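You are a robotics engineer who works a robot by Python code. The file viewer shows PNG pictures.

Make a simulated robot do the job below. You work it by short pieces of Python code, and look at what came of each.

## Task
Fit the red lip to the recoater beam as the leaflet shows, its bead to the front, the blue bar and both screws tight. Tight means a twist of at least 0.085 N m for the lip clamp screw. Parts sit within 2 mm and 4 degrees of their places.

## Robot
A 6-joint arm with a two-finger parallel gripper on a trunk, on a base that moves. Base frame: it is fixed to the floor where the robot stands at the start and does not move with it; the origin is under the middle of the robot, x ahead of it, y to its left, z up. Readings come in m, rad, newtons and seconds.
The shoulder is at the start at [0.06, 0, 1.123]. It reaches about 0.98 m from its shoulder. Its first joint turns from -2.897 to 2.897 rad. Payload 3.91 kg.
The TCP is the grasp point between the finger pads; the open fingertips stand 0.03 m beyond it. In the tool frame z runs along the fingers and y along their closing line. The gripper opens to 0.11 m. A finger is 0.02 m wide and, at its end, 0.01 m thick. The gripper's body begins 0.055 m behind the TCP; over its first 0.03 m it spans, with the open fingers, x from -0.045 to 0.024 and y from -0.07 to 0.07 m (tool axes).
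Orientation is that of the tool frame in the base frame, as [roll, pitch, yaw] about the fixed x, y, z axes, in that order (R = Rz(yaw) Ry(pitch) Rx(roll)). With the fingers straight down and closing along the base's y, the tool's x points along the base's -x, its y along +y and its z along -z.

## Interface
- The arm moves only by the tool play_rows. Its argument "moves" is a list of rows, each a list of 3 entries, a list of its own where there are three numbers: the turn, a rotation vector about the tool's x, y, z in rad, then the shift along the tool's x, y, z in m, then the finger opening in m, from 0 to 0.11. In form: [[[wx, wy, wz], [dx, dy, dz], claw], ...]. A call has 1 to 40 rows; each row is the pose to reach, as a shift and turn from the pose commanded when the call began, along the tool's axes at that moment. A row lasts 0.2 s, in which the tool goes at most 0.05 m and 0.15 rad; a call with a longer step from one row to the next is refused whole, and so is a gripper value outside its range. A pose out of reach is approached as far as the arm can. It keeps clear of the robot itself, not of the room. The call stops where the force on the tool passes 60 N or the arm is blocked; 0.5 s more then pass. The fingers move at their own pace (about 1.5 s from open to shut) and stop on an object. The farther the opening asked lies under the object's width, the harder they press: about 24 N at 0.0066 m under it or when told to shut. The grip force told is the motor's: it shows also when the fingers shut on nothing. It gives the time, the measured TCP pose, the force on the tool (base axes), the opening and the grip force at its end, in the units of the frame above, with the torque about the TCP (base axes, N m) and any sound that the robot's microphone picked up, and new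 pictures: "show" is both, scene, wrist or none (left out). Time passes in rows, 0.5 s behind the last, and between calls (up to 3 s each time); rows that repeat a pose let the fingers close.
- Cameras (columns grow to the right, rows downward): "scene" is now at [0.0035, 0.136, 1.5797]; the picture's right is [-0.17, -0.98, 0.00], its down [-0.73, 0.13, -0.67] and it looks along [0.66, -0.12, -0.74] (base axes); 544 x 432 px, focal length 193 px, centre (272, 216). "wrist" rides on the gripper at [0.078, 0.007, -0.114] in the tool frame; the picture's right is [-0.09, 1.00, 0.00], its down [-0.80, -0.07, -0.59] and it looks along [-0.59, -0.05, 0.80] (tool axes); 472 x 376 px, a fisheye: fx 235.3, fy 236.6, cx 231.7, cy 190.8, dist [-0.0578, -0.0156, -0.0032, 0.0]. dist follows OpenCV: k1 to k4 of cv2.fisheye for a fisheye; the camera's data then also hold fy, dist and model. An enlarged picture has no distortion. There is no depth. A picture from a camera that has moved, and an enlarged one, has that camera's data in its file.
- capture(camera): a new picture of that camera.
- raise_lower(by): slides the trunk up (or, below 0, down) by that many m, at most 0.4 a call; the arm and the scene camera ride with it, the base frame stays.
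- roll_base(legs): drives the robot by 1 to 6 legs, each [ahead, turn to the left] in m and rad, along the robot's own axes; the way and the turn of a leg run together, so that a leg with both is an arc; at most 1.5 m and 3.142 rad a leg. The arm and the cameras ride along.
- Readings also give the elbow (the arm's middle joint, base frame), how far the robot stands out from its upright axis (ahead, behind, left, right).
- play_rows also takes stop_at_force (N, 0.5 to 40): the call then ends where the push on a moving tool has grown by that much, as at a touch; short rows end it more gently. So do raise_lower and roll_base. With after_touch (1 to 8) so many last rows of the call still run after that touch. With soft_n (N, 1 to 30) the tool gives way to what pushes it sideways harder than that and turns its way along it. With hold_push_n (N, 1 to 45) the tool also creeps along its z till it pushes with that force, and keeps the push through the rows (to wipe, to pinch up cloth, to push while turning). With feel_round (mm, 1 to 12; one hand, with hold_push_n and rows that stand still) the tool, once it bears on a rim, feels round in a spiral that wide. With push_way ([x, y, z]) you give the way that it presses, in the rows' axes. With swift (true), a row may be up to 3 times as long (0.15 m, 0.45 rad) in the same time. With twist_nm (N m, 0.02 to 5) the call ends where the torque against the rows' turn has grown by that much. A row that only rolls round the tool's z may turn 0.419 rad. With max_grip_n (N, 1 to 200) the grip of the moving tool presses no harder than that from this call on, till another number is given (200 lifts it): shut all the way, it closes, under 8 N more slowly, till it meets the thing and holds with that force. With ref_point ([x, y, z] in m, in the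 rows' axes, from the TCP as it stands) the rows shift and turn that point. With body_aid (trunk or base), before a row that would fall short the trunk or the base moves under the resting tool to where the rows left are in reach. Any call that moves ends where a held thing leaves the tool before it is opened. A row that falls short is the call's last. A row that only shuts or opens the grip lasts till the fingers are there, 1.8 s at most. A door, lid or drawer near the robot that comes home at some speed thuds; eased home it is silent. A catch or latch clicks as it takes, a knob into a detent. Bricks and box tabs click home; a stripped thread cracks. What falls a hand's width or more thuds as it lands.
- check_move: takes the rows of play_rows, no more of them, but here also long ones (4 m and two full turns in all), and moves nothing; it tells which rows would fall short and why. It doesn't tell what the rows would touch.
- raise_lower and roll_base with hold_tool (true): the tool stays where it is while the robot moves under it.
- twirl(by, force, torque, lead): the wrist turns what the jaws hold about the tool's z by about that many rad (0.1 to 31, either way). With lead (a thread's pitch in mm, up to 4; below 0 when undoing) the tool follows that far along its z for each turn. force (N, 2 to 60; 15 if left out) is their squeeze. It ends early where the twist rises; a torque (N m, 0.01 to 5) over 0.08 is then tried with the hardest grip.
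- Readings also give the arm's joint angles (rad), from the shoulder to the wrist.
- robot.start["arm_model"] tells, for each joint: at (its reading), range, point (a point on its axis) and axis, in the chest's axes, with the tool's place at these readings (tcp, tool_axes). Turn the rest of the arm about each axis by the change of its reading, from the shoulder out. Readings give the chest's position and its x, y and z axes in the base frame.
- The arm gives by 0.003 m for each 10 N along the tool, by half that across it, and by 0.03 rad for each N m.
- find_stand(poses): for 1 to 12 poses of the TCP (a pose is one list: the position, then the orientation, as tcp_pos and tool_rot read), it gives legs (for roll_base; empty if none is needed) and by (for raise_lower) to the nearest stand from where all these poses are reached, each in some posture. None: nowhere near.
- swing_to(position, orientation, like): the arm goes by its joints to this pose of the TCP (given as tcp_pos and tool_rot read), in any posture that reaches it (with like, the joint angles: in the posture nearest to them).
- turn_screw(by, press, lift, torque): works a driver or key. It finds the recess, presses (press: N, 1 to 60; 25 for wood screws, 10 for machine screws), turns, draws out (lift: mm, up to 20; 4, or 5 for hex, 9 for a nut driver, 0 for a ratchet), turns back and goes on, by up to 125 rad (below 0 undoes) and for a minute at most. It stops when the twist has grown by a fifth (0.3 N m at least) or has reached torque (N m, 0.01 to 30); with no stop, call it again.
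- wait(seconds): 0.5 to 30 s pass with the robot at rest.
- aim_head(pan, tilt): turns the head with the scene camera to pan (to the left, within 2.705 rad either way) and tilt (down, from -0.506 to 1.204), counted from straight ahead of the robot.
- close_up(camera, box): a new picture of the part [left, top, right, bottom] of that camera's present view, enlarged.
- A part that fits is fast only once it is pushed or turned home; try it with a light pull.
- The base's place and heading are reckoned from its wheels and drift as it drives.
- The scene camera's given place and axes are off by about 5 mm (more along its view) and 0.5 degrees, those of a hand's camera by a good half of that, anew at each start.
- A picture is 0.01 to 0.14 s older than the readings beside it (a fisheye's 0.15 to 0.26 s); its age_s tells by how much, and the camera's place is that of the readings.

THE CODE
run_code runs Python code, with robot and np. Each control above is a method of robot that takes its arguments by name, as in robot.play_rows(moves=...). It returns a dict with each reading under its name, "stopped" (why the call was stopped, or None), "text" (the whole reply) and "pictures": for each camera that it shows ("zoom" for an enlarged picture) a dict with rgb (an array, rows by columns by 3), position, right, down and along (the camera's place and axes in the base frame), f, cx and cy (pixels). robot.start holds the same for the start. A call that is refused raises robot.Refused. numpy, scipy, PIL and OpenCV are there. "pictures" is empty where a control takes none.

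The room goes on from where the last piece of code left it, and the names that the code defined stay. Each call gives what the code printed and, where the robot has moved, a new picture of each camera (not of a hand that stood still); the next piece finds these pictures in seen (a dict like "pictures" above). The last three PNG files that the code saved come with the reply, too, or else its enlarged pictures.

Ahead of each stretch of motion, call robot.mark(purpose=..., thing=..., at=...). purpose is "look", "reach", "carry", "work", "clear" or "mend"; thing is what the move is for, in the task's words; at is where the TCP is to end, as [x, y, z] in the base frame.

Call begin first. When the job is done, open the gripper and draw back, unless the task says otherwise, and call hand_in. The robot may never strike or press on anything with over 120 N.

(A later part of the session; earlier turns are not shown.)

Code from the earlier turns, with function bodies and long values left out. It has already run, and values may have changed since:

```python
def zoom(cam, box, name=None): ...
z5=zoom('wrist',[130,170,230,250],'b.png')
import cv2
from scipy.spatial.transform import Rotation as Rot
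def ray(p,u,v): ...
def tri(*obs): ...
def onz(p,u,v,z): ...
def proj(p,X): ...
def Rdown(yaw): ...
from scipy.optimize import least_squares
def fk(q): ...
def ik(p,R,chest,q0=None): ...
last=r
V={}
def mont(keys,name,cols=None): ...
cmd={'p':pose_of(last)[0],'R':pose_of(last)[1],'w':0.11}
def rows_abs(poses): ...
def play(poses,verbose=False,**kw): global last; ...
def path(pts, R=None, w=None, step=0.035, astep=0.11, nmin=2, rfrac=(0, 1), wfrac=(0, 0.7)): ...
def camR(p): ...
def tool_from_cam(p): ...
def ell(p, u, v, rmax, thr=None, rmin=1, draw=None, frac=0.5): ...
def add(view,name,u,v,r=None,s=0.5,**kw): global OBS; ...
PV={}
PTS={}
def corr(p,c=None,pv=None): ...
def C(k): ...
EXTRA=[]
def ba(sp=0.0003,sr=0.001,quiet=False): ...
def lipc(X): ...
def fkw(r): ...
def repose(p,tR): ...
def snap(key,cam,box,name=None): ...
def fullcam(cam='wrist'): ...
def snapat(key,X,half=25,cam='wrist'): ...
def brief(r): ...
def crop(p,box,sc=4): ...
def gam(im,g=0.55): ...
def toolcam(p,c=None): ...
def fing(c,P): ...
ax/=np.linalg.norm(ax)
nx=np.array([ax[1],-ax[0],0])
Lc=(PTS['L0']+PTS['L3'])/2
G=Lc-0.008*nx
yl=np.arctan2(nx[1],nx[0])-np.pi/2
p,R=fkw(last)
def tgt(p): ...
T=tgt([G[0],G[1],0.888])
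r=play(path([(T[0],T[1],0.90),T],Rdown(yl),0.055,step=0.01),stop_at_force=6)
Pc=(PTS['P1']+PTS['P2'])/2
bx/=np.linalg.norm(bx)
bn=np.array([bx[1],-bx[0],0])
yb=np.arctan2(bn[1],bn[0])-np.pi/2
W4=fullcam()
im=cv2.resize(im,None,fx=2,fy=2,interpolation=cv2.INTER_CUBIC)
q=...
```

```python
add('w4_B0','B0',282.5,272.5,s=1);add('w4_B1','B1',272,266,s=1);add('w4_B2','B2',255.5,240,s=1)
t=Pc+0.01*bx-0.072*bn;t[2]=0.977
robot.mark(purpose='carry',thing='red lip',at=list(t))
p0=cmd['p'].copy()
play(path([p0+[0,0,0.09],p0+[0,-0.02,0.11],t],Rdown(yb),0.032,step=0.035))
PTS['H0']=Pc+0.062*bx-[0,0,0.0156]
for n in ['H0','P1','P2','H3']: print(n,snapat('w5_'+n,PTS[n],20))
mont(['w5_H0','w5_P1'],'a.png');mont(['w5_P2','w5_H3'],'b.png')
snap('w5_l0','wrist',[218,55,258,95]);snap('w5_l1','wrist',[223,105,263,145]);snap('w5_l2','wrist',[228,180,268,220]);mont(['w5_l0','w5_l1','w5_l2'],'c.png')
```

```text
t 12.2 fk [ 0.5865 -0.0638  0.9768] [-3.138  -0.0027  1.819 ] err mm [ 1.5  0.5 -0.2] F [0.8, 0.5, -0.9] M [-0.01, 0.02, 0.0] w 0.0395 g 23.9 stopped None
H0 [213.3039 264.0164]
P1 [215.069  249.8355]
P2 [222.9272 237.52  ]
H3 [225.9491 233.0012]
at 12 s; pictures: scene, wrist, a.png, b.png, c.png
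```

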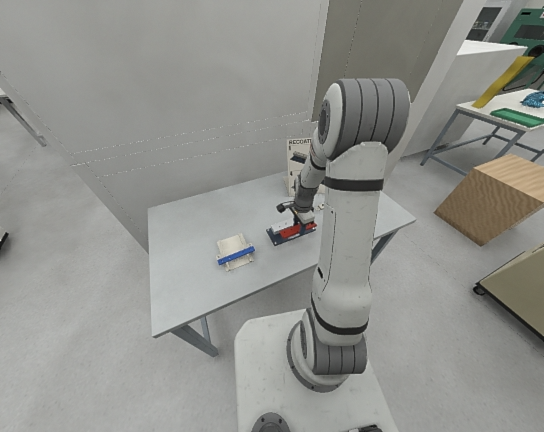

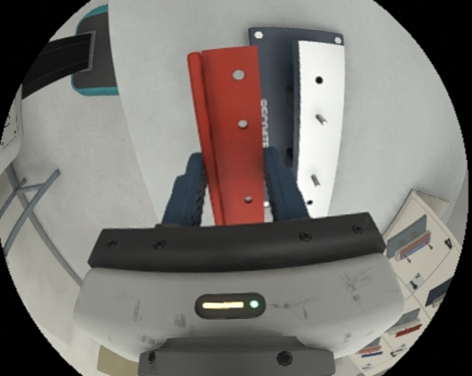

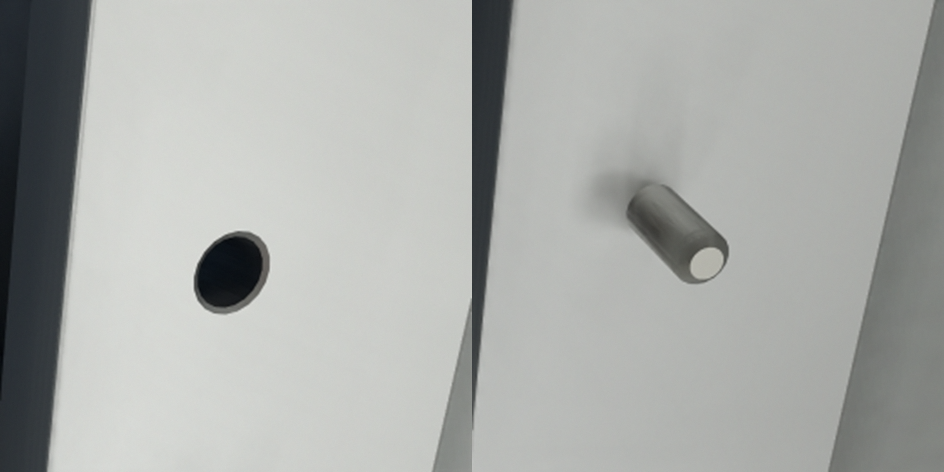

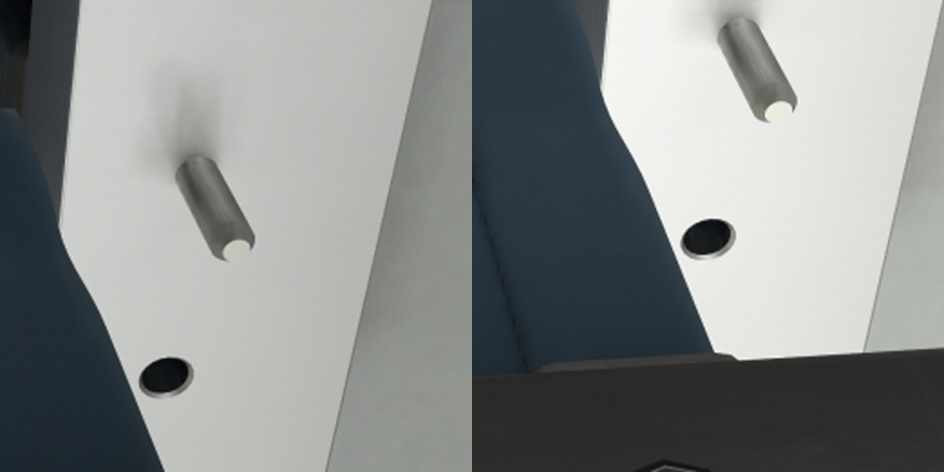

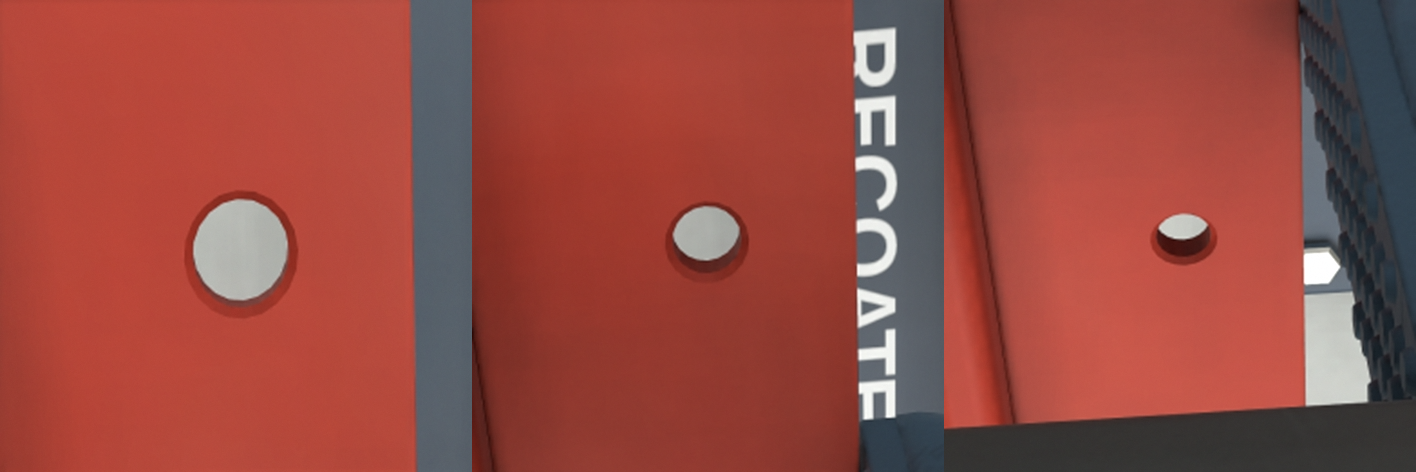

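```python
add('w5_H0','H0',232,272,r=58,s=1);add('w5_H3','H3',236,240,s=1);add('w5_P1','P1',707.5-472,263.5,s=1);add('w5_P2','P2',237,251,s=1)
EXTRA.append(lambda c,P:np.r_[(P['H0'][2]-P['H3'][2])/0.0003,((P['H0']+P['H3']-P['P1']-P['P2'])[:2]/2)/0.0001,(np.linalg.norm(P['H0']-P['H3'])-np.linalg.norm(P['L0']-P['L3']))/0.0001,(np.linalg.norm(P['P1']-P['P2'])-np.linalg.norm(P['L1']-P['L2']))/0.0001])
ba()
print([np.linalg.norm(PTS[a]-PTS[b]) for a,b in [('H0','H3'),('P1','P2'),('L0','L3'),('L1','L2'),('L0','L1'),('B0','B3'),('B1','B2')]])
def inhand(obs,zprior=None):
    # obs: (view,u,v,s along the part); returns centre and direction in the tool frame
    cams=[toolcam(V[o[0]]) for o in obs]
    def f(x):
        d=np.array([1,x[3],x[4]]);d/=np.linalg.norm(d)
        return np.concatenate([proj(c,x[:3]+o[3]*d)-o[1:3] for c,o in zip(cams,obs)]+[[x[4]/0.01]])
    s=least_squares(f,[0,0.008,0.025,0,0],x_scale=0.001);print('inhand',s.x,np.round(s.fun,1));return s.x
lo=[]
for k,q,r_,s_ in [('w5_l0',(241,254),85,0.062),('w5_l1',(235,242),62,0.03),('w5_l2',(239.5,239),52,-0.03)]:
    e=ell(V[k],*q,r_,thr=14);print(e);lo.append((k,*e[0],s_))
xh=inhand(lo)
```

```text
w5_H0 H0 (232, 272) [231.4 272.3] [68.1 89.3]
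cost 22.287912430881498 n 59
wrist [-0.0013 -0.003  -0.0021 -0.0021 -0.007  -0.0016] [0.0003 0.0005 0.0013 0.0022 0.0015 0.0013]
scene [-0.0008 -0.0054 -0.0052  0.0039  0.0059 -0.0038]
s1 [-0.     -0.     -0.      0.0001  0.0006 -0.0002]
s2 [ 0.      0.      0.     -0.0002 -0.0007  0.0002]
w1 [ 0.0002 -0.0002 -0.0001 -0.001  -0.0004 -0.0008]
w2 [ 0.0002  0.0001 -0.0002  0.0003 -0.0006  0.0002]
w3 [ 0.0002  0.      0.0012 -0.0005 -0.0004  0.0002]
w4 [-0.0004 -0.     -0.0001  0.0003  0.0005 -0.0002]
w5 [-0.0004  0.0001 -0.0002  0.0003  0.0007  0.0002]
B0 [0.5405 0.2658 0.868 ] [0.0004 0.0006 0.0011]
B1 [0.5493 0.235  0.8681] [0.0003 0.0006 0.0011]
B2 [0.5659 0.1772 0.8683] [0.0003 0.0006 0.0011]
B3 [0.5748 0.1466 0.8681] [0.0004 0.0006 0.0011]
H0 [0.6426 0.0035 0.9111] [0.0004 0.0005 0.0012]
H3 [ 0.6734 -0.1165  0.9111] [0.0005 0.0004 0.0012]
L0 [0.6138 0.2854 0.864 ] [0.0003 0.0006 0.0012]
L1 [0.6229 0.2547 0.864 ] [0.0003 0.0006 0.0012]
L2 [0.64   0.1972 0.864 ] [0.0003 0.0006 0.0012]
L3 [0.649  0.1666 0.864 ] [0.0003 0.0005 0.0012]
P1 [ 0.6506 -0.0274  0.9272] [0.0004 0.0005 0.0011]
P2 [ 0.6654 -0.0855  0.9271] [0.0004 0.0004 0.0011]
S0 [ 0.7848 -0.2607  0.8717] [0.0047 0.0021 0.005 ]
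S1 [ 0.7965 -0.3041  0.8712] [0.0072 0.0039 0.0074]
T0 [0.5699 0.2844 0.8532] [0.0004 0.0007 0.0012]
T1 [0.6061 0.1449 0.8532] [0.0005 0.0007 0.0012]
U0 [ 0.7779 -0.232   0.8532] [0.0012 0.0007 0.0013]
U1 [ 0.8044 -0.3337  0.8532] [0.0014 0.0008 0.0013]
[np.float64(0.12396397033708562), np.float64(0.0599780233013305), np.float64(0.12395498274534619), np.float64(0.05999209526874104), np.float64(0.03199134934328155), np.float64(0.12401169627570179), np.float64(0.06006401463968835)]
((240.59295654296875, 254.02432250976562), (113.05154418945312, 127.50652313232422), 5.444303512573242)
((234.5625762939453, 241.86880493164062), (80.57161712646484, 83.65458679199219), 72.64869689941406)
((239.4681854248047, 239.0706024169922), (50.860130310058594, 66.74239349365234), 86.47502136230469)
inhand [-0.0003  0.0077  0.0239 -0.0025  0.001 ] [-0.  -0.   0.   0.1 -0.  -0.   0.1]
at 12 s; pictures: none, as the robot has not moved
```

```python
def infk(X,st,view):
    pv=PV[st];pos=corr(V[view])['position'];return Rot.from_rotvec(pv[3:]).inv().apply(X-pos-pv[:3])+pos
BM={n:infk(PTS[n],'w5','w5_H0') for n in ['H0','P1','P2','H3']};print(BM)
Pc=(BM['P1']+BM['P2'])/2;bx=BM['H0']-BM['H3'];bx[2]=0;bx/=np.linalg.norm(bx);bn=np.array([bx[1],-bx[0],0]);yb=np.arctan2(bn[1],bn[0])-np.pi/2
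print(Pc,np.degrees(yb))
Rt=Rdown(yb)*Rot.from_rotvec([0,0,-xh[3]])
t=Pc+[0,0,0.0065]-Rt.apply(xh[:3]);print(t,Rt.as_euler('xyz'))
robot.mark(purpose='carry',thing='red lip',at=[t[0],t[1],0.942])
T=tgt(t)
play(path([(T[0],T[1],0.975),T],Rt,0.032,step=0.02))
def holeerr(xh):
    p,R=fkw(last);d=np.array([1,xh[3],xh[4]])
    for n,s in [('P1',0.03),('P2',-0.03)]:
        e=p+R.apply(xh[:3]+s*d)-BM[n];print(n,'along,normal,z mm',np.round(1000*np.array([e@bx,e@bn,e[2]]),2))
holeerr(xh)
snap('w6_l0','wrist',[218,55,258,95]);snap('w6_l1','wrist',[223,105,263,145]);snap('w6_l2','wrist',[228,180,268,220]);mont(['w6_l0','w6_l1','w6_l2'],'a.png')
print(proj(corr(V['w6_l0']),BM['H0']),proj(corr(V['w6_l1']),BM['P1']),proj(corr(V['w6_l2']),BM['P2']))
snapat('s6_b',Pc,20,'scene');mont(['s6_b'],'b.png')
```

```text
{'H0': array([0.6431, 0.0033, 0.9113]), 'P1': array([ 0.6511, -0.0276,  0.9274]), 'P2': array([ 0.6659, -0.0857,  0.9274]), 'H3': array([ 0.6738, -0.1168,  0.9115])}
[ 0.6585 -0.0567  0.9274] -75.65995322563903
[ 0.651  -0.0582  0.9578] [-3.1416  0.      1.8185]
t 13.7 fk [ 0.6512 -0.0582  0.9571] [3.1411 0.0001 1.8207] err mm [ 1.7  0.5 -0.9] F [0.2, -0.3, 0.5] M [-0.02, -0.02, 0.0] w 0.0395 g 23.7 stopped None
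P1 along,normal,z mm [-0.04  0.14  5.71]
P2 along,normal,z mm [-0.07  0.32  5.8 ]
[233.1154 209.826 ] [230.4476 216.3726] [233.3839 203.3219]
at 14 s; pictures: scene, wrist, a.png, b.png
```

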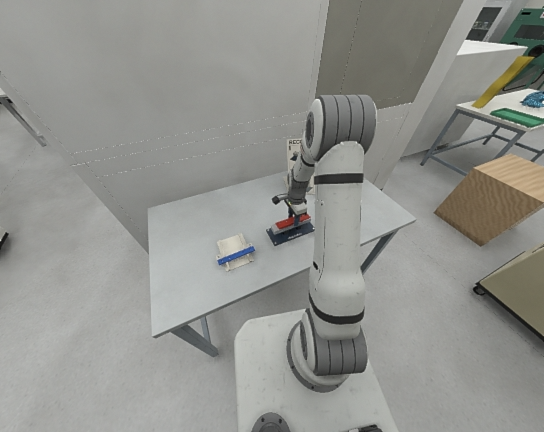

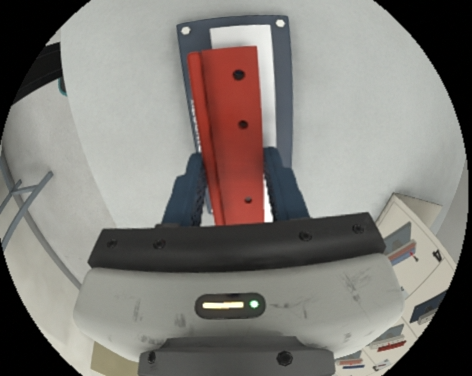

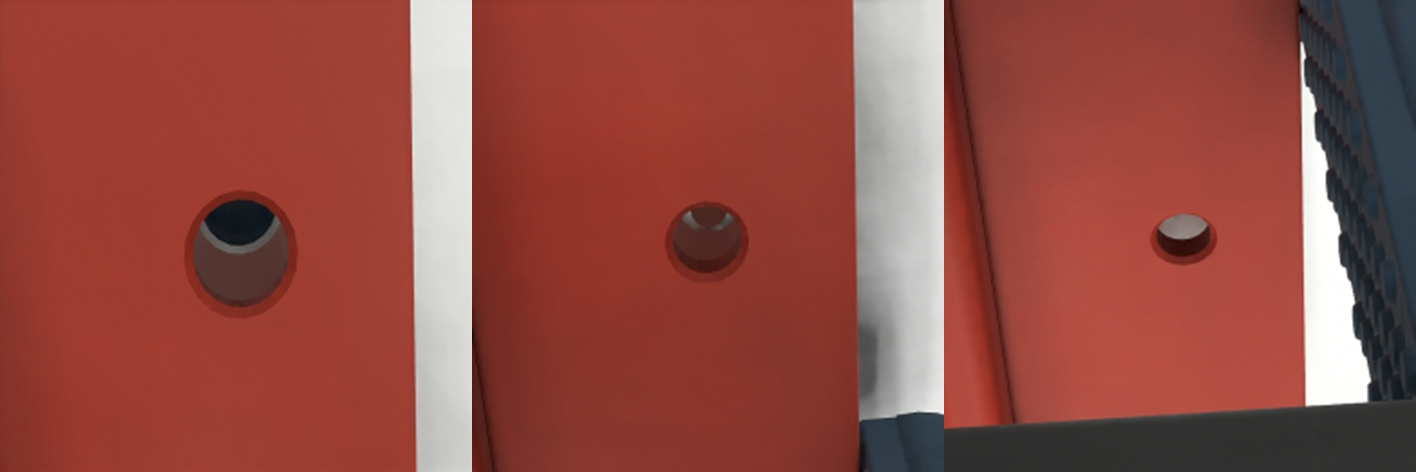

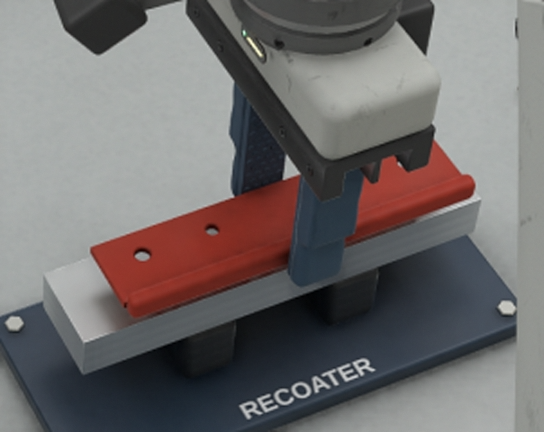

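```python
p0=cmd['p']+0.00025*bn
robot.mark(purpose='carry',thing='red lip',at=[0.6514,-0.0581,0.941])
r=play([(p0-[0,0,d],cmd['R'],0.032) for d in [0.0015,0.003,0.0045,0.006,0.008,0.010,0.012,0.0135,0.0145,0.0155,0.0165,0.0175]],stop_at_force=4)
brief(r);holeerr(xh)
snap('w7_l0','wrist',[218,55,258,95]);snap('w7_l1','wrist',[223,105,263,145]);snap('w7_l2','wrist',[228,180,268,220]);mont(['w7_l0','w7_l1','w7_l2'],'a.png')
print(proj(corr(V['w7_l0']),BM['H0']),proj(corr(V['w7_l1']),BM['P1']),proj(corr(V['w7_l2']),BM['P2']))
snapat('s7_b',Pc,20,'scene');mont(['s7_b'],'b.png')
```

```text
t: 15.5
tcp_pos: [0.6509, -0.0572, 0.9493]
tool_rot: [3.139, 0.001, 1.819]
ft_force: [-0.6, 3.4, 1.2]
moment: [0.05, -0.03, -0.01]
gripper_width: 0.0395
grip_force: 24.0
joint angles: [0.12, 0.565, 0.0, 1.981, 0.002, 0.593, 1.199]
elbow: [0.4135, -0.0284, 1.4403]
joints allow a turn about the tool's z of: [1.745, -4.189]
trunk travel left (down, up): [-0.548, 0.062]
robot x, y, heading: [0.1057, -0.0002, 0.001]
stands out: [0.602, 0.26, 0.263, 0.263]
chest position: [0.109, 0.0001, 1.1227]
chest axes: [[1.0, 0.0002, -0.0002], [-0.0002, 1.0, -0.0003], [0.0002, 0.0003, 1.0]]
head pan, tilt: [-0.173, 0.84]
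stopped in row 7: the force on the tool changed by as much as was asked; the commanded pose now lies on the row's line, as far along as the tool got
t 15.5 fk [ 0.6509 -0.0577  0.9503] [3.1389 0.0001 1.8211] err mm [0. 0. 0.] F [-0.6, 3.4, 1.2] M [0.05, -0.03, -0.01] w 0.0395 g 24.0 stopped stopped in row 7: the force on the tool changed by as much as was asked; the commanded pose now lies on the row's line, as far along as the tool got
P1 along,normal,z mm [ 0.52  0.05 -1.04]
P2 along,normal,z mm [ 0.5   0.25 -0.95]
[236.1156 230.6317] [234.8023 253.047 ] [237.6941 249.023 ]
at 15 s; pictures: scene, wrist, a.png, b.png
```

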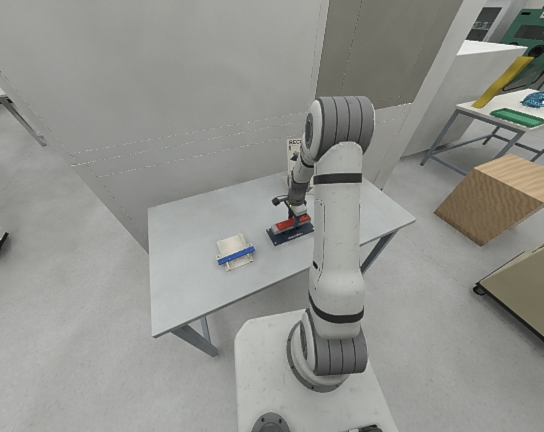

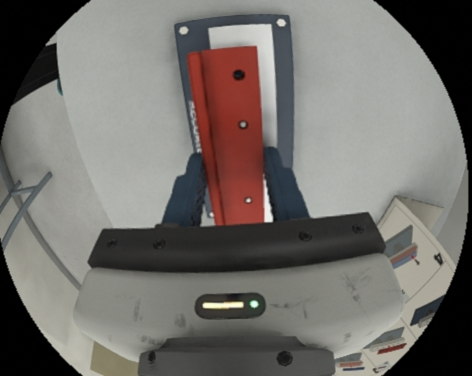

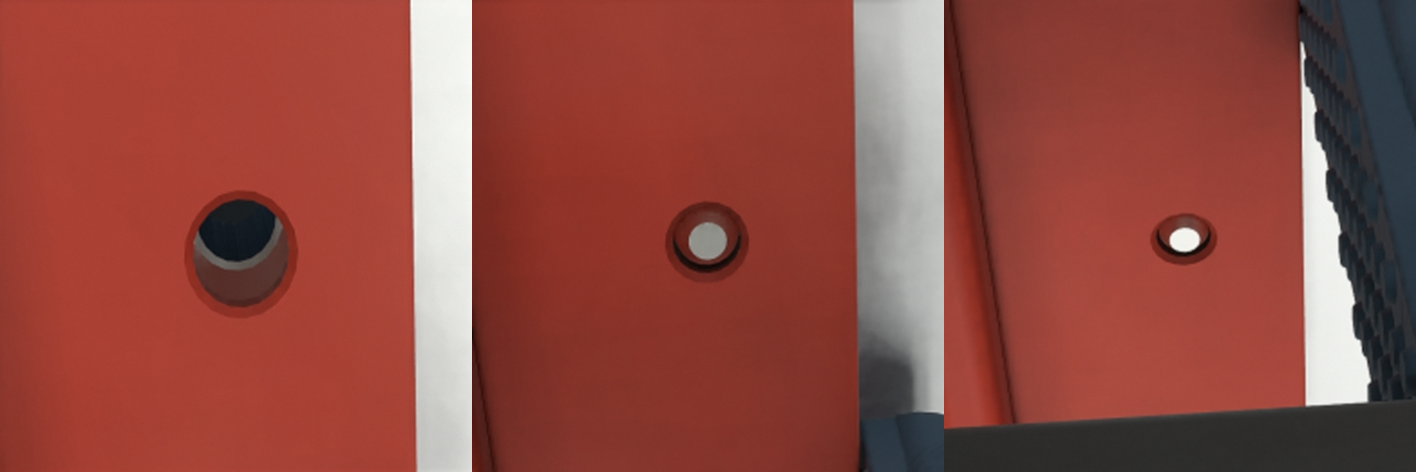

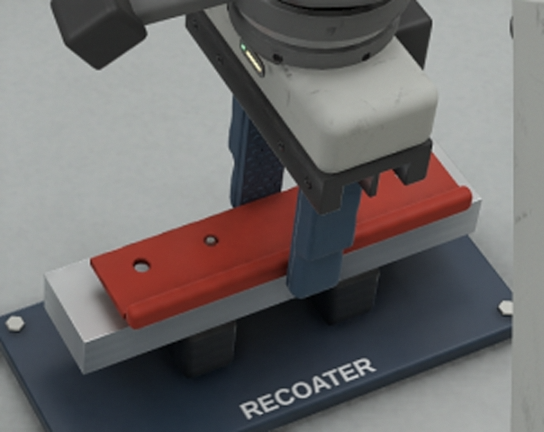

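```python
p0=cmd['p']+0.0005*bx
r=play([(p0-[0,0,d],cmd['R'],0.032) for d in [0.001,0.003,0.005,0.0065,0.008,0.009,0.010,0.011]],stop_at_force=6)
brief(r);holeerr(xh)
snap('w8_l','wrist',[170,50,330,230],'a.png')
snapat('s8_b',Pc,20,'scene');mont(['s8_b'],'b.png')
```

```text
t: 17.7
tcp_pos: [0.6501, -0.0582, 0.9419]
tool_rot: [3.139, 0.001, 1.819]
ft_force: [-1.5, -0.3, 1.8]
moment: [0.03, 0.0, 0.0]
gripper_width: 0.0395
grip_force: 23.8
joint angles: [0.12, 0.581, 0.0, 1.981, 0.0, 0.576, 1.201]
elbow: [0.4172, -0.0296, 1.435]
joints allow a turn about the tool's z of: [1.745, -4.189]
trunk travel left (down, up): [-0.548, 0.062]
robot x, y, heading: [0.1057, -0.0002, 0.001]
stands out: [0.602, 0.26, 0.263, 0.263]
chest position: [0.1088, -0.0002, 1.1226]
chest axes: [[1.0, 0.0002, 0.0], [-0.0002, 1.0, 0.0], [0.0, 0.0, 1.0]]
head pan, tilt: [-0.173, 0.84]
stopped in row 8: the force on the tool changed by as much as was asked; the commanded pose now lies on the row's line, as far along as the tool got
t 17.7 fk [ 0.6514 -0.0583  0.9425] [3.1381 0.0013 1.8207] err mm [0. 0. 0.] F [-1.5, -0.3, 1.8] M [0.03, 0.0, 0.0] w 0.0395 g 23.8 stopped stopped in row 8: the force on the tool changed by as much as was asked; the commanded pose now lies on the row's line, as far along as the tool got
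P1 along,normal,z mm [-0.16  0.39 -8.84]
P2 along,normal,z mm [-0.19  0.57 -8.68]
at 18 s; pictures: scene, wrist, a.png, b.png
```

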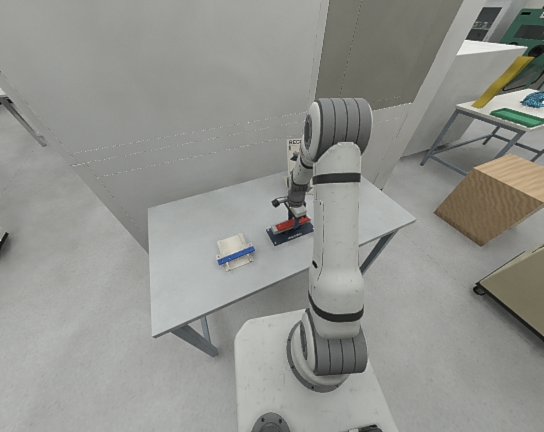

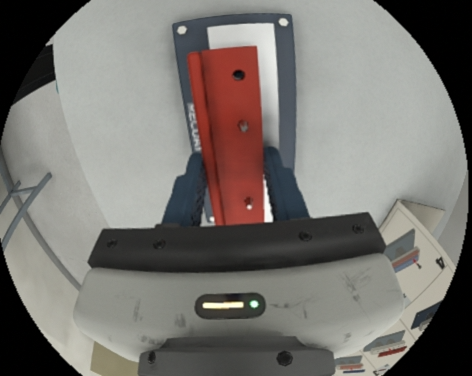

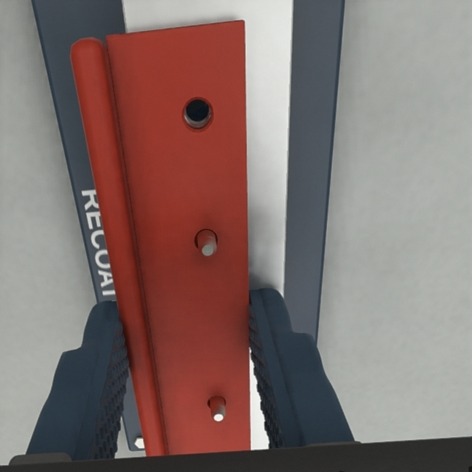

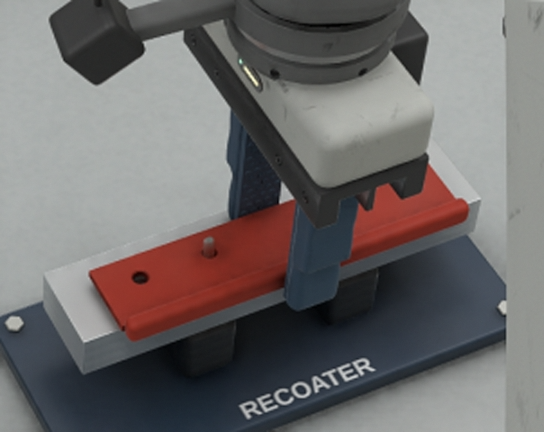

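```python
p0=cmd['p'].copy()
robot.mark(purpose='clear',thing='red lip',at=list(p0+[0,0,0.035]))
r=play([(p0,cmd['R'],0.048),(p0+[0,0,0.004],cmd['R'],0.048),(p0+[0,0,0.018],cmd['R'],0.048),(p0+[0,0,0.035],cmd['R'],0.048)])
snap('w9_l','wrist',[170,50,330,230],'a.png')
snapat('s9_b',Pc,20,'scene');mont(['s9_b'],'b.png')
for n in ['H0','P1','P2','H3']: print(n,snapat('w9_'+n,BM[n],20))
mont(['w9_H0','w9_P1','w9_P2','w9_H3'],'c.png')
```

```text
t 19.2 fk [ 0.6521 -0.0579  0.9782] [3.1373 0.0016 1.8197] err mm [0.7 0.4 0.7] F [0.0, 0.4, -0.6] M [0.0, 0.01, 0.05] w 0.0484 g 0.0 stopped None
H0 [231.1772 252.0256]
P1 [233.3862 247.6096]
P2 [236.787  239.8962]
H3 [237.9632 237.5486]
at 19 s; pictures: scene, wrist, a.png, b.png, c.png
```

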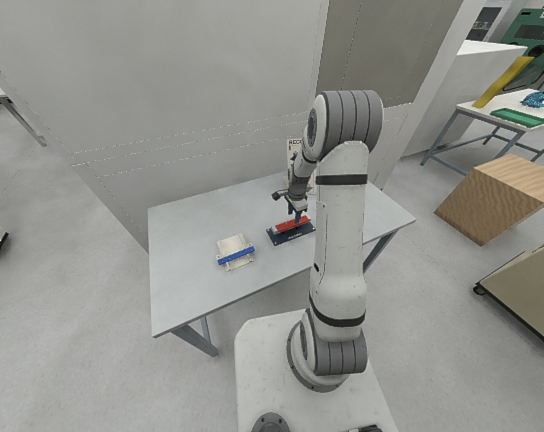

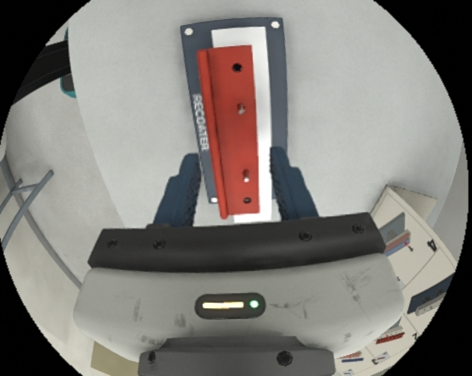

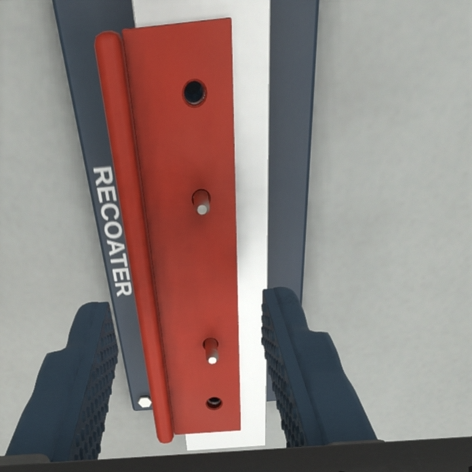

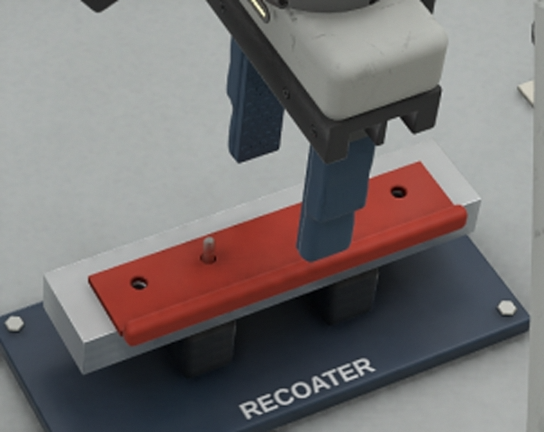

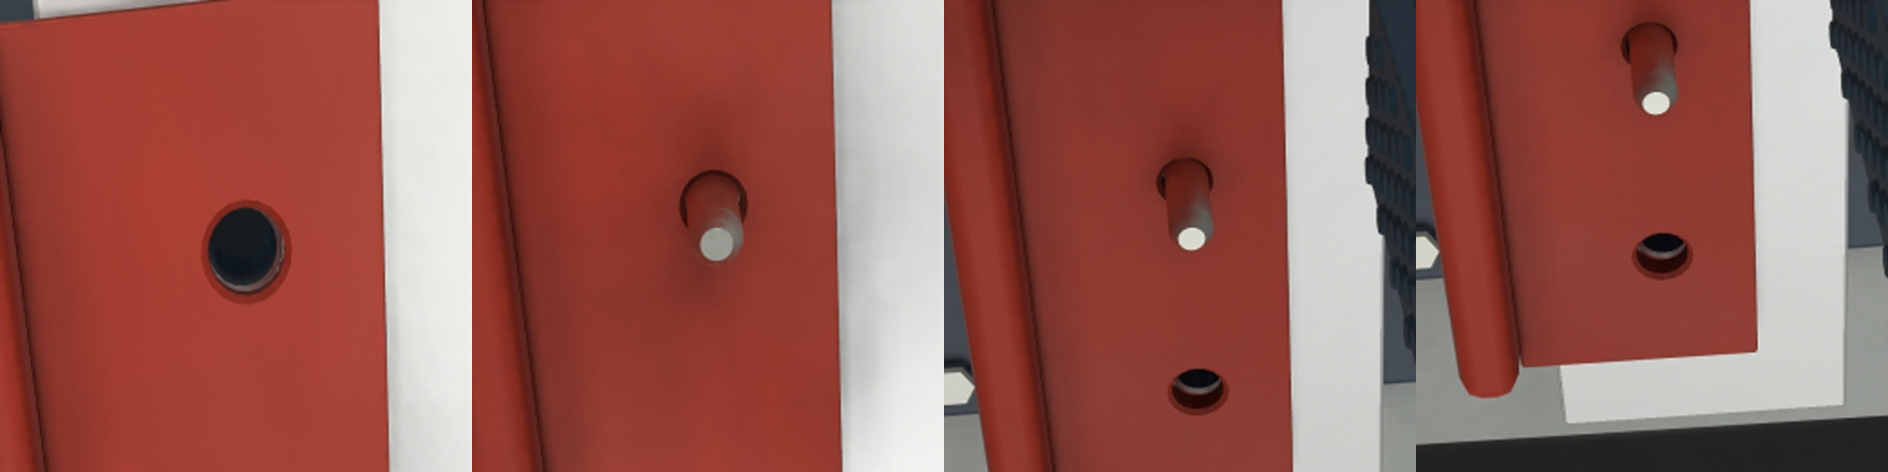

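```python
add('w9_P1','P1',716.5-472,244,s=1);add('w9_P2','P2',1191-944,238.5,s=1);add('w9_H0','H0',244.5,246.5,s=2)
add('w7_l1','P1',707.5-472,241,s=1);add('w7_l2','P2',1184-944,239.5,s=1)
ba(sp=0.0004,sr=0.0015)
c=C('w9_H0');print('lip holes', [onz(C(k),*q,0.9143) for k,q in [('w9_H0',(246.5,251.5)),('w9_H3',(1662.5-1416,256))]])
Bc=(PTS['B0']+PTS['B3'])/2;a2=PTS['B0']-PTS['B3'];a2[2]=0;a2/=np.linalg.norm(a2);n2=np.array([a2[1],-a2[0],0]);yB=np.arctan2(n2[1],n2[0])-np.pi/2
for q,z in [((85,79),Bc[2]),((323,55),Bc[2]),((358,50),Bc[2]-0.006),((358,50),Bc[2]-0.008)]:
    X=onz(C('w4_B0'),*q,z)-Bc;print(X@a2,X@n2)
print(Bc,np.degrees(yB))
robot.mark(purpose='reach',thing='blue bar',at=[Bc[0],Bc[1],0.894])
t=np.array([Bc[0]-0.0005,Bc[1],0.913])
play(path([cmd['p']+[-0.02,0.08,0.02],(t[0],t[1],0.99),t],Rdown(yB),0.040,step=0.035))
for n in ['B0','B1','B2']:
    q=snapat('w10_'+n,PTS[n],20); print(n,q)
mont(['w10_B0','w10_B1','w10_B2'],'a.png')
```

```text
cost 21.778053507658235 n 64
wrist [-0.0015 -0.003  -0.0013 -0.0016 -0.0055 -0.002 ] [0.0004 0.0005 0.0013 0.0023 0.0019 0.0014]
scene [-0.0004 -0.005  -0.004   0.0042  0.0055 -0.0044]
s1 [-0.      0.     -0.      0.0001  0.0007 -0.0002]
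s2 [ 0.      0.      0.     -0.0003 -0.0007  0.0002]
w1 [ 0.0004 -0.0003 -0.0001 -0.0018 -0.0009 -0.0011]
w2 [ 0.0002  0.0001 -0.0001  0.0003 -0.0008  0.0002]
w3 [ 0.0003  0.0002  0.0013 -0.0005 -0.0007  0.0004]
w4 [-0.0003 -0.     -0.0002  0.0005  0.0005 -0.0001]
w5 [-0.0001  0.0003 -0.0002  0.0007  0.0002  0.0008]
w7 [ 0.     -0.0002  0.0001 -0.0006 -0.0001 -0.0004]
w9 [-0.0007 -0.     -0.0003  0.0003  0.0017 -0.0002]
B0 [0.5407 0.2654 0.8675] [0.0004 0.0007 0.0012]
B1 [0.5495 0.2346 0.8676] [0.0004 0.0007 0.0012]
B2 [0.5662 0.177  0.8677] [0.0004 0.0007 0.0012]
B3 [0.5751 0.1463 0.8676] [0.0004 0.0007 0.0012]
H0 [0.6432 0.0035 0.9103] [0.0003 0.0005 0.0012]
H3 [ 0.674  -0.1166  0.9104] [0.0004 0.0005 0.0012]
L0 [0.614  0.2851 0.8635] [0.0004 0.0007 0.0013]
L1 [0.6231 0.2545 0.8635] [0.0004 0.0007 0.0013]
L2 [0.6403 0.197  0.8635] [0.0004 0.0007 0.0013]
L3 [0.6493 0.1663 0.8635] [0.0004 0.0006 0.0013]
P1 [ 0.6511 -0.0275  0.9265] [0.0003 0.0005 0.0011]
P2 [ 0.6661 -0.0856  0.9264] [0.0004 0.0005 0.0012]
S0 [ 0.7855 -0.2607  0.871 ] [0.0047 0.0021 0.005 ]
S1 [ 0.7973 -0.3041  0.8705] [0.0073 0.004  0.0074]
T0 [0.5701 0.2841 0.8527] [0.0005 0.0007 0.0013]
T1 [0.6065 0.1447 0.8527] [0.0005 0.0007 0.0013]
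U0 [ 0.7786 -0.232   0.8527] [0.0012 0.0008 0.0014]
U1 [ 0.8052 -0.3336  0.8527] [0.0014 0.0009 0.0014]
lip holes [array([0.6433, 0.0036, 0.9143]), array([ 0.6739, -0.1169,  0.9143])]
0.07980682313592538 -0.011470680479886643
0.07962042884816621 0.011885355802732797
0.07967007409770124 0.01267309026158205
0.07965883989881568 0.011791467155267524
[0.5579 0.2059 0.8676] -73.86958362925539
t 22.1 fk [0.557  0.2065 0.9135] [-3.1405  0.0002  1.8507] err mm [-0.4  0.6  0.5] F [-0.2, 0.9, -0.4] M [0.0, -0.05, 0.01] w 0.0407 g 0.0 stopped None
B0 [237.319  251.5554]
B1 [238.6292 246.5044]
B2 [233.862  236.9174]
at 22 s; pictures: scene, wrist, a.png
```

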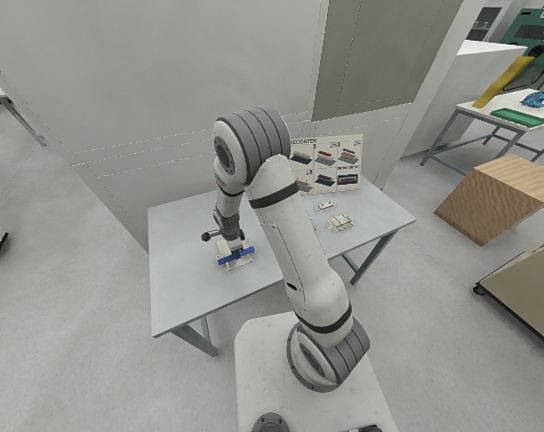

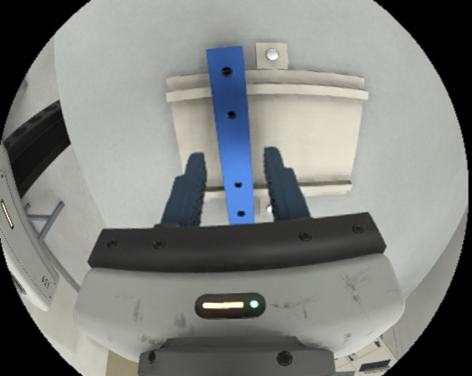

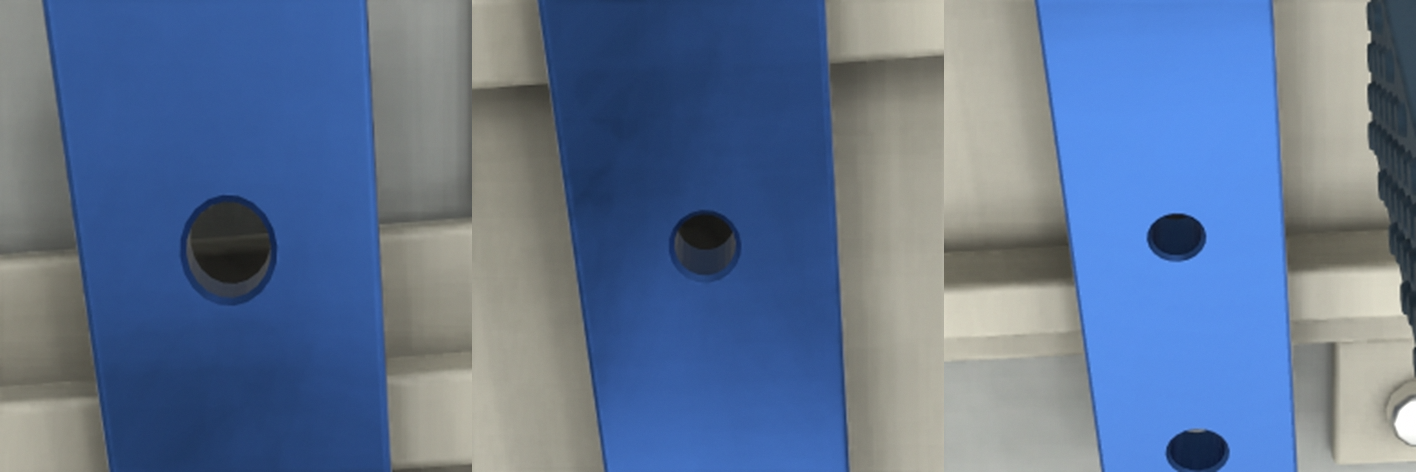

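```python
Q={n:onz(corr(V['w10_'+k]),*q,0.8676) for n,k,q in [('B0','B0',(229,250)),('B1','B1',(705-472,246)),('B2','B2',(1176-944,237.5)),('B3','B2',(1197.5-944,452))]};print(Q)
Bc=(Q['B1']+Q['B2'])/2;a2=Q['B0']-Q['B3'];a2/=np.linalg.norm(a2);print(Bc,np.arctan2(-a2[0],a2[1])+np.pi/2,np.linalg.norm(Q['B0']-Q['B3']))
T=tgt([Bc[0],Bc[1],0.8928])
r=play(path([(T[0],T[1],0.903),T],None,0.040,step=0.01))
play([(cmd['p'],cmd['R'],0.016)]*2)
p,R=fkw(last)
for n,s in [('0',0.062),('1',0.03),('2',-0.03)]:
    print(snapat('w11_b'+n,p+R.apply([s,0,0.0255]),20))
mont(['w11_b0','w11_b1','w11_b2'],'a.png')
```

```text
{'B0': array([0.54  , 0.2654, 0.8676]), 'B1': array([0.549 , 0.2346, 0.8676]), 'B2': array([0.566 , 0.1768, 0.8676]), 'B3': array([0.5751, 0.1461, 0.8676])}
[0.5575 0.2057 0.8676] 1.857172849891169 0.12435018684560586
t 23.1 fk [0.5572 0.2045 0.892 ] [-3.1373  0.0008  1.8537] err mm [-0.8 -0.5 -0.3] F [-0.6, 0.6, 0.0] M [0.01, -0.01, -0.01] w 0.0407 g 0.0 stopped None
t 24.3 fk [0.5566 0.2053 0.892 ] [-3.1373  0.0008  1.8557] err mm [-1.3  0.2 -0.3] F [-0.8, 0.8, 1.4] M [0.01, -0.03, 0.0] w 0.0239 g 23.9 stopped None
[239.276  250.9442]
[236.2268 243.5712]
[237.5327 232.6672]
at 24 s; pictures: scene, wrist, a.png
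```

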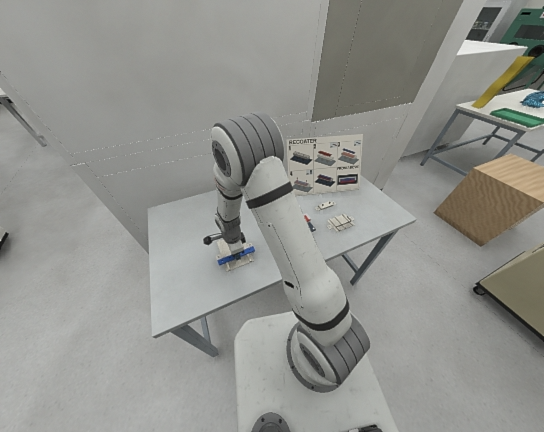

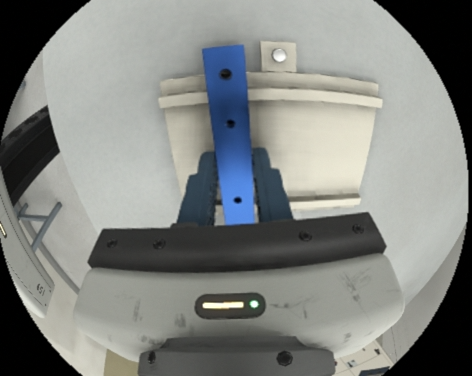

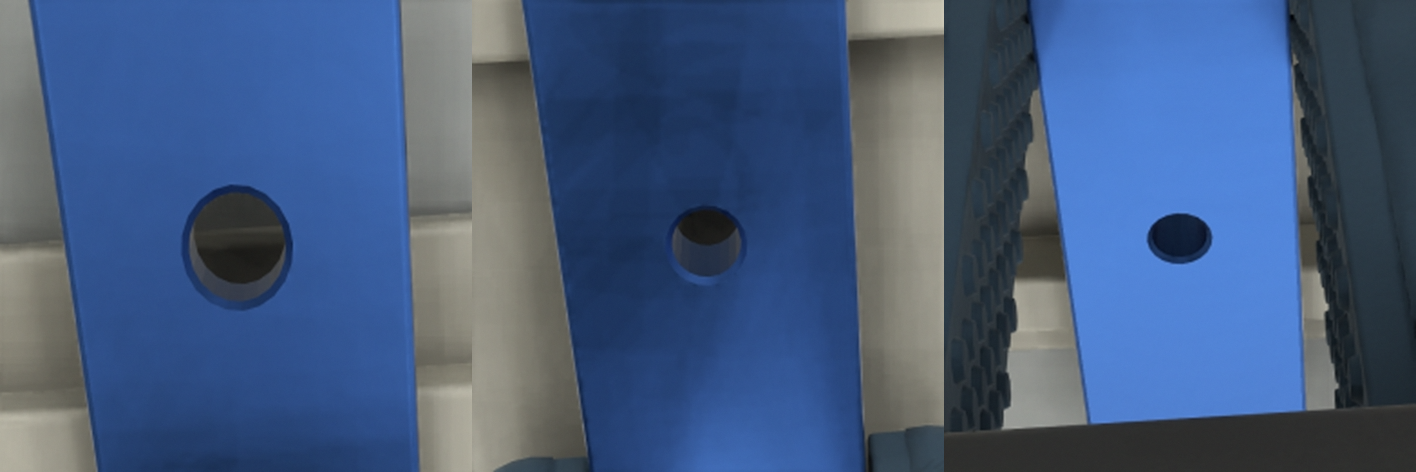

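```python
xh=inhand([('w11_b0',237,247.5,0.062),('w11_b1',706.5-472,246,0.03),('w11_b2',1179.5-944,238.5,-0.03)])
BM={n:np.mean([infk(PTS[n],s_,v_) for s_,v_ in [('w5','w5_H0'),('w7','w7_l1'),('w9','w9_H0')]],0) for n in ['H0','P1','P2','H3']};print(BM)
Pc=(BM['P1']+BM['P2'])/2
Rt=Rdown(yb)*Rot.from_rotvec([0,0,-xh[3]])
t=Pc+[0,0,0.0125]-Rt.apply(xh[:3]);print(t,Rt.as_euler('xyz'))
robot.mark(purpose='carry',thing='blue bar',at=[t[0],t[1],0.949])
p0=cmd['p'].copy()
play(path([p0+[0,0,0.11],p0+[0,-0.02,0.12],t+[0,0,0.05],t],Rt,0.016,step=0.035))
holeerr(xh)
p,R=fkw(last)
for n,s in [('0',0.062),('1',0.03),('2',-0.03)]:
    print(snapat('w12_b'+n,p+R.apply([s,0,0.0255]),20))
mont(['w12_b0','w12_b1','w12_b2'],'a.png')
print('H0',proj(corr(V['w12_b0']),BM['H0']),proj(corr(V['w12_b0']),BM['H0']+[0,0,0.004]),'P1',proj(corr(V['w12_b1']),BM['P1']))
snap('w12_e','wrist',[165,10,285,100],'b.png')
```

```text
inhand [ 0.0005 -0.0001  0.0239  0.0015 -0.0037] [ 0.1  0.1 -0.2 -0.2  0.1  0.1 -0.4]
{'H0': array([0.6435, 0.0034, 0.9104]), 'P1': array([ 0.6515, -0.0275,  0.9266]), 'P2': array([ 0.6664, -0.0857,  0.9266]), 'H3': array([ 0.6744, -0.1167,  0.9106])}
[ 0.6592 -0.057   0.963 ] [3.1416 0.     1.8226]
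t 27.6 fk [ 0.6589 -0.0566  0.9619] [-3.1367 -0.0019  1.8207] err mm [-0.3  0.4 -1.1] F [-0.2, -0.2, -2.0] M [0.0, 0.03, -0.02] w 0.0239 g 24.2 stopped None
P1 along,normal,z mm [ 0.5  -0.2  11.58]
P2 along,normal,z mm [ 0.52 -0.44 11.31]
[239.276  250.9442]
[236.2268 243.5712]
[237.5327 232.6672]
H0 [250.6236 201.2543] [249.2947 208.0469] P1 [239.074  202.0541]
at 28 s; pictures: scene, wrist, a.png, b.png
```

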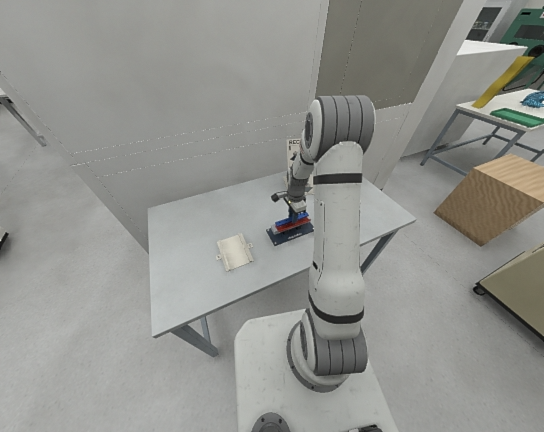

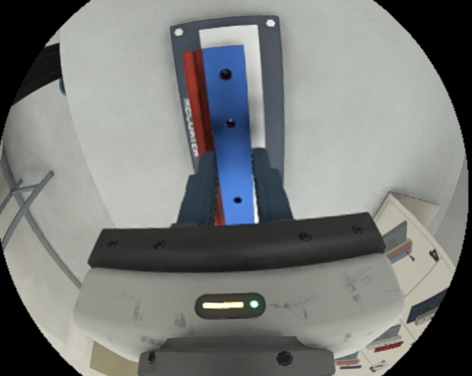

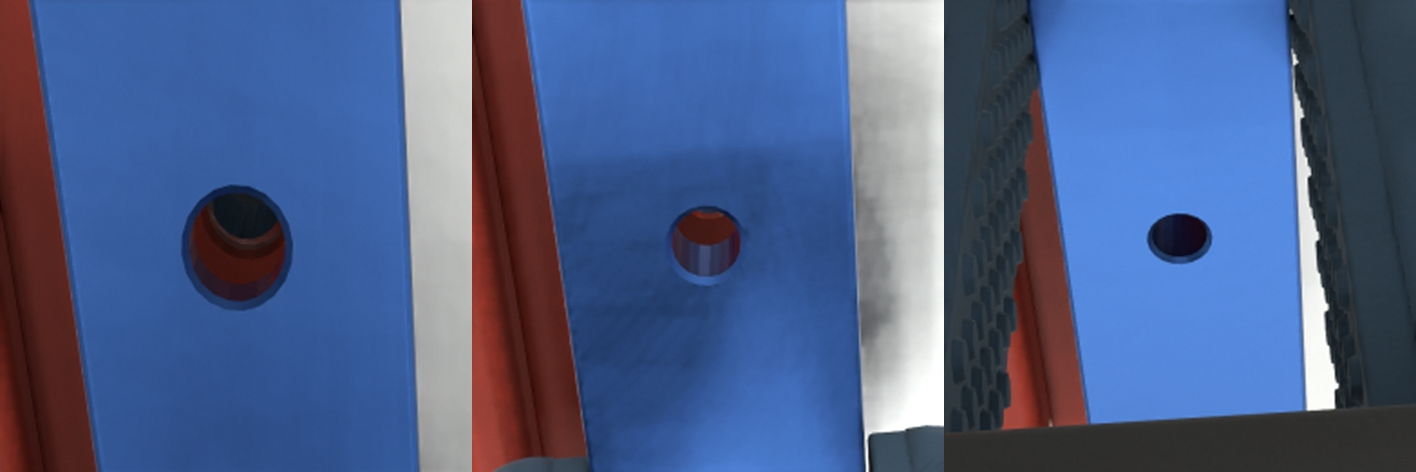

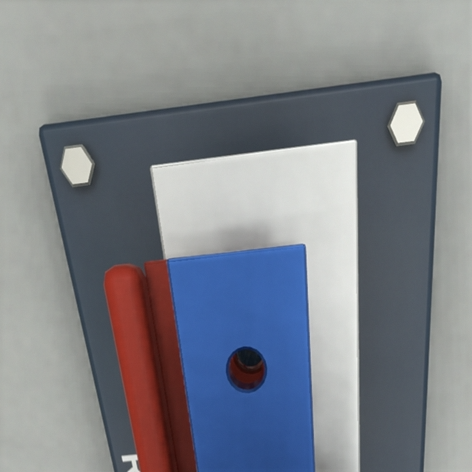

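```python
p0=cmd['p']-0.0004*bx
r=play([(p0-[0,0,d],cmd['R'],0.016) for d in [0.0015,0.003,0.0045,0.006,0.008,0.010,0.012,0.0135,0.0145,0.0155,0.0165,0.0175]],stop_at_force=7)
brief(r);holeerr(xh)
snap('w13_l','wrist',[170,50,330,230],'a.png')
snapat('s13_b',Pc,20,'scene');mont(['s13_b'],'b.png')
```

```text
t: 29.8
tcp_pos: [0.6583, -0.0577, 0.9528]
tool_rot: [-3.135, -0.001, 1.82]
ft_force: [-0.8, -0.3, 1.2]
moment: [-0.05, 0.05, -0.01]
gripper_width: 0.0239
grip_force: 23.7
joint angles: [0.115, 0.576, 0.0, 1.946, 0.0, 0.625, 1.206]
elbow: [0.4184, -0.0304, 1.4381]
joints allow a turn about the tool's z of: [1.745, -4.189]
trunk travel left (down, up): [-0.548, 0.062]
robot x, y, heading: [0.1057, -0.0002, 0.001]
stands out: [0.611, 0.26, 0.263, 0.263]
chest position: [0.1089, -0.0002, 1.1226]
chest axes: [[1.0, 0.0002, -0.0001], [-0.0002, 1.0, 0.0], [0.0001, 0.0, 1.0]]
head pan, tilt: [-0.173, 0.84]
stopped in row 9: the force on the tool changed by as much as was asked; the commanded pose now lies on the row's line, as far along as the tool got
t 29.8 fk [ 0.6596 -0.0568  0.9533] [-3.1366 -0.002   1.8207] err mm [0. 0. 0.] F [-0.8, -0.3, 1.2] M [-0.05, 0.05, -0.01] w 0.0239 g 23.7 stopped stopped in row 9: the force on the tool changed by as much as was asked; the commanded pose now lies on the row's line, as far along as the tool got
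P1 along,normal,z mm [0.16 0.49 3.01]
P2 along,normal,z mm [0.18 0.25 2.73]
at 30 s; pictures: scene, wrist, a.png, b.png
```

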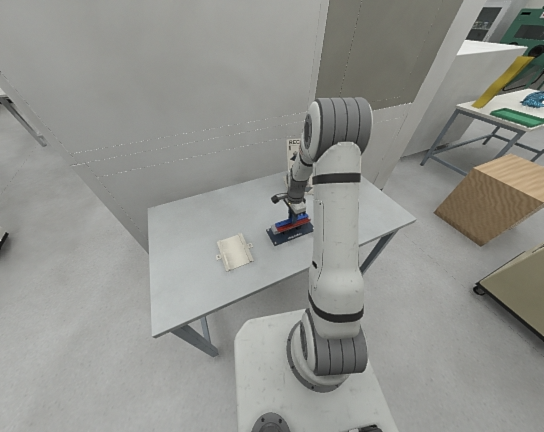

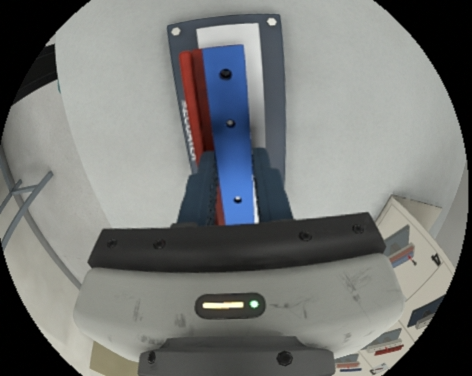

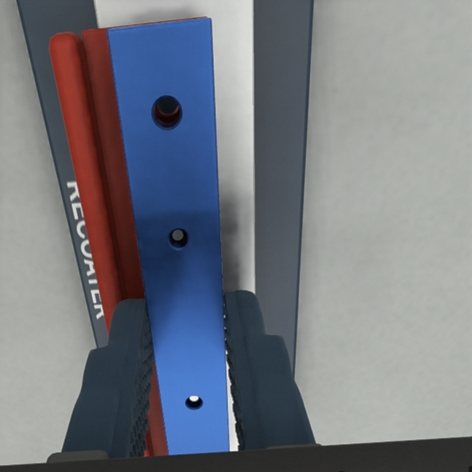

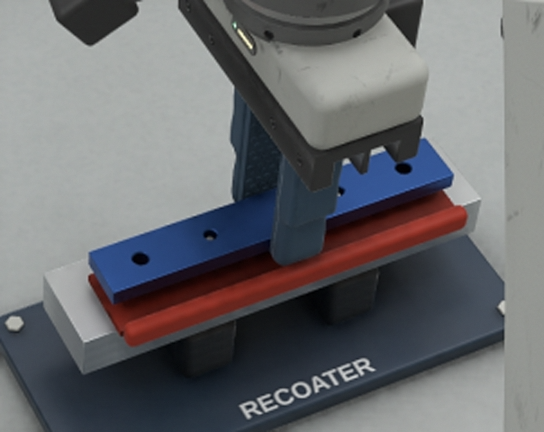

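```python
p,R=fkw(last)
for n,s in [('0',0.062),('1',0.03),('2',-0.03)]:
    snapat('w13_b'+n,p+R.apply([s,0,0.0255]),20)
mont(['w13_b0','w13_b1','w13_b2'],'a.png')
snap('w13_f','wrist',[180,130,230,180]);snapat('s13_f',p-0.02*bn-[0,0,0.03],8,'scene');mont([gam(V['w13_f']['rgb']),gam(V['s13_f']['rgb'])],'b.png')
# bead's end, two views
print(tri((C('w12_e'),123,272),(corr(V['s13_b']),130,334)))
print(tri((C('w13_l'),66,40),(C('w9_l'),108,38),(corr(V['s13_b']),130,334)))
```

```text
(array([0.6162, 0.0133, 0.917 ]), [0.0007, 0.0007])
(array([0.6164, 0.0133, 0.9167]), [0.0006, 0.0004, 0.0007])
at 30 s; pictures: a.png, b.png
```

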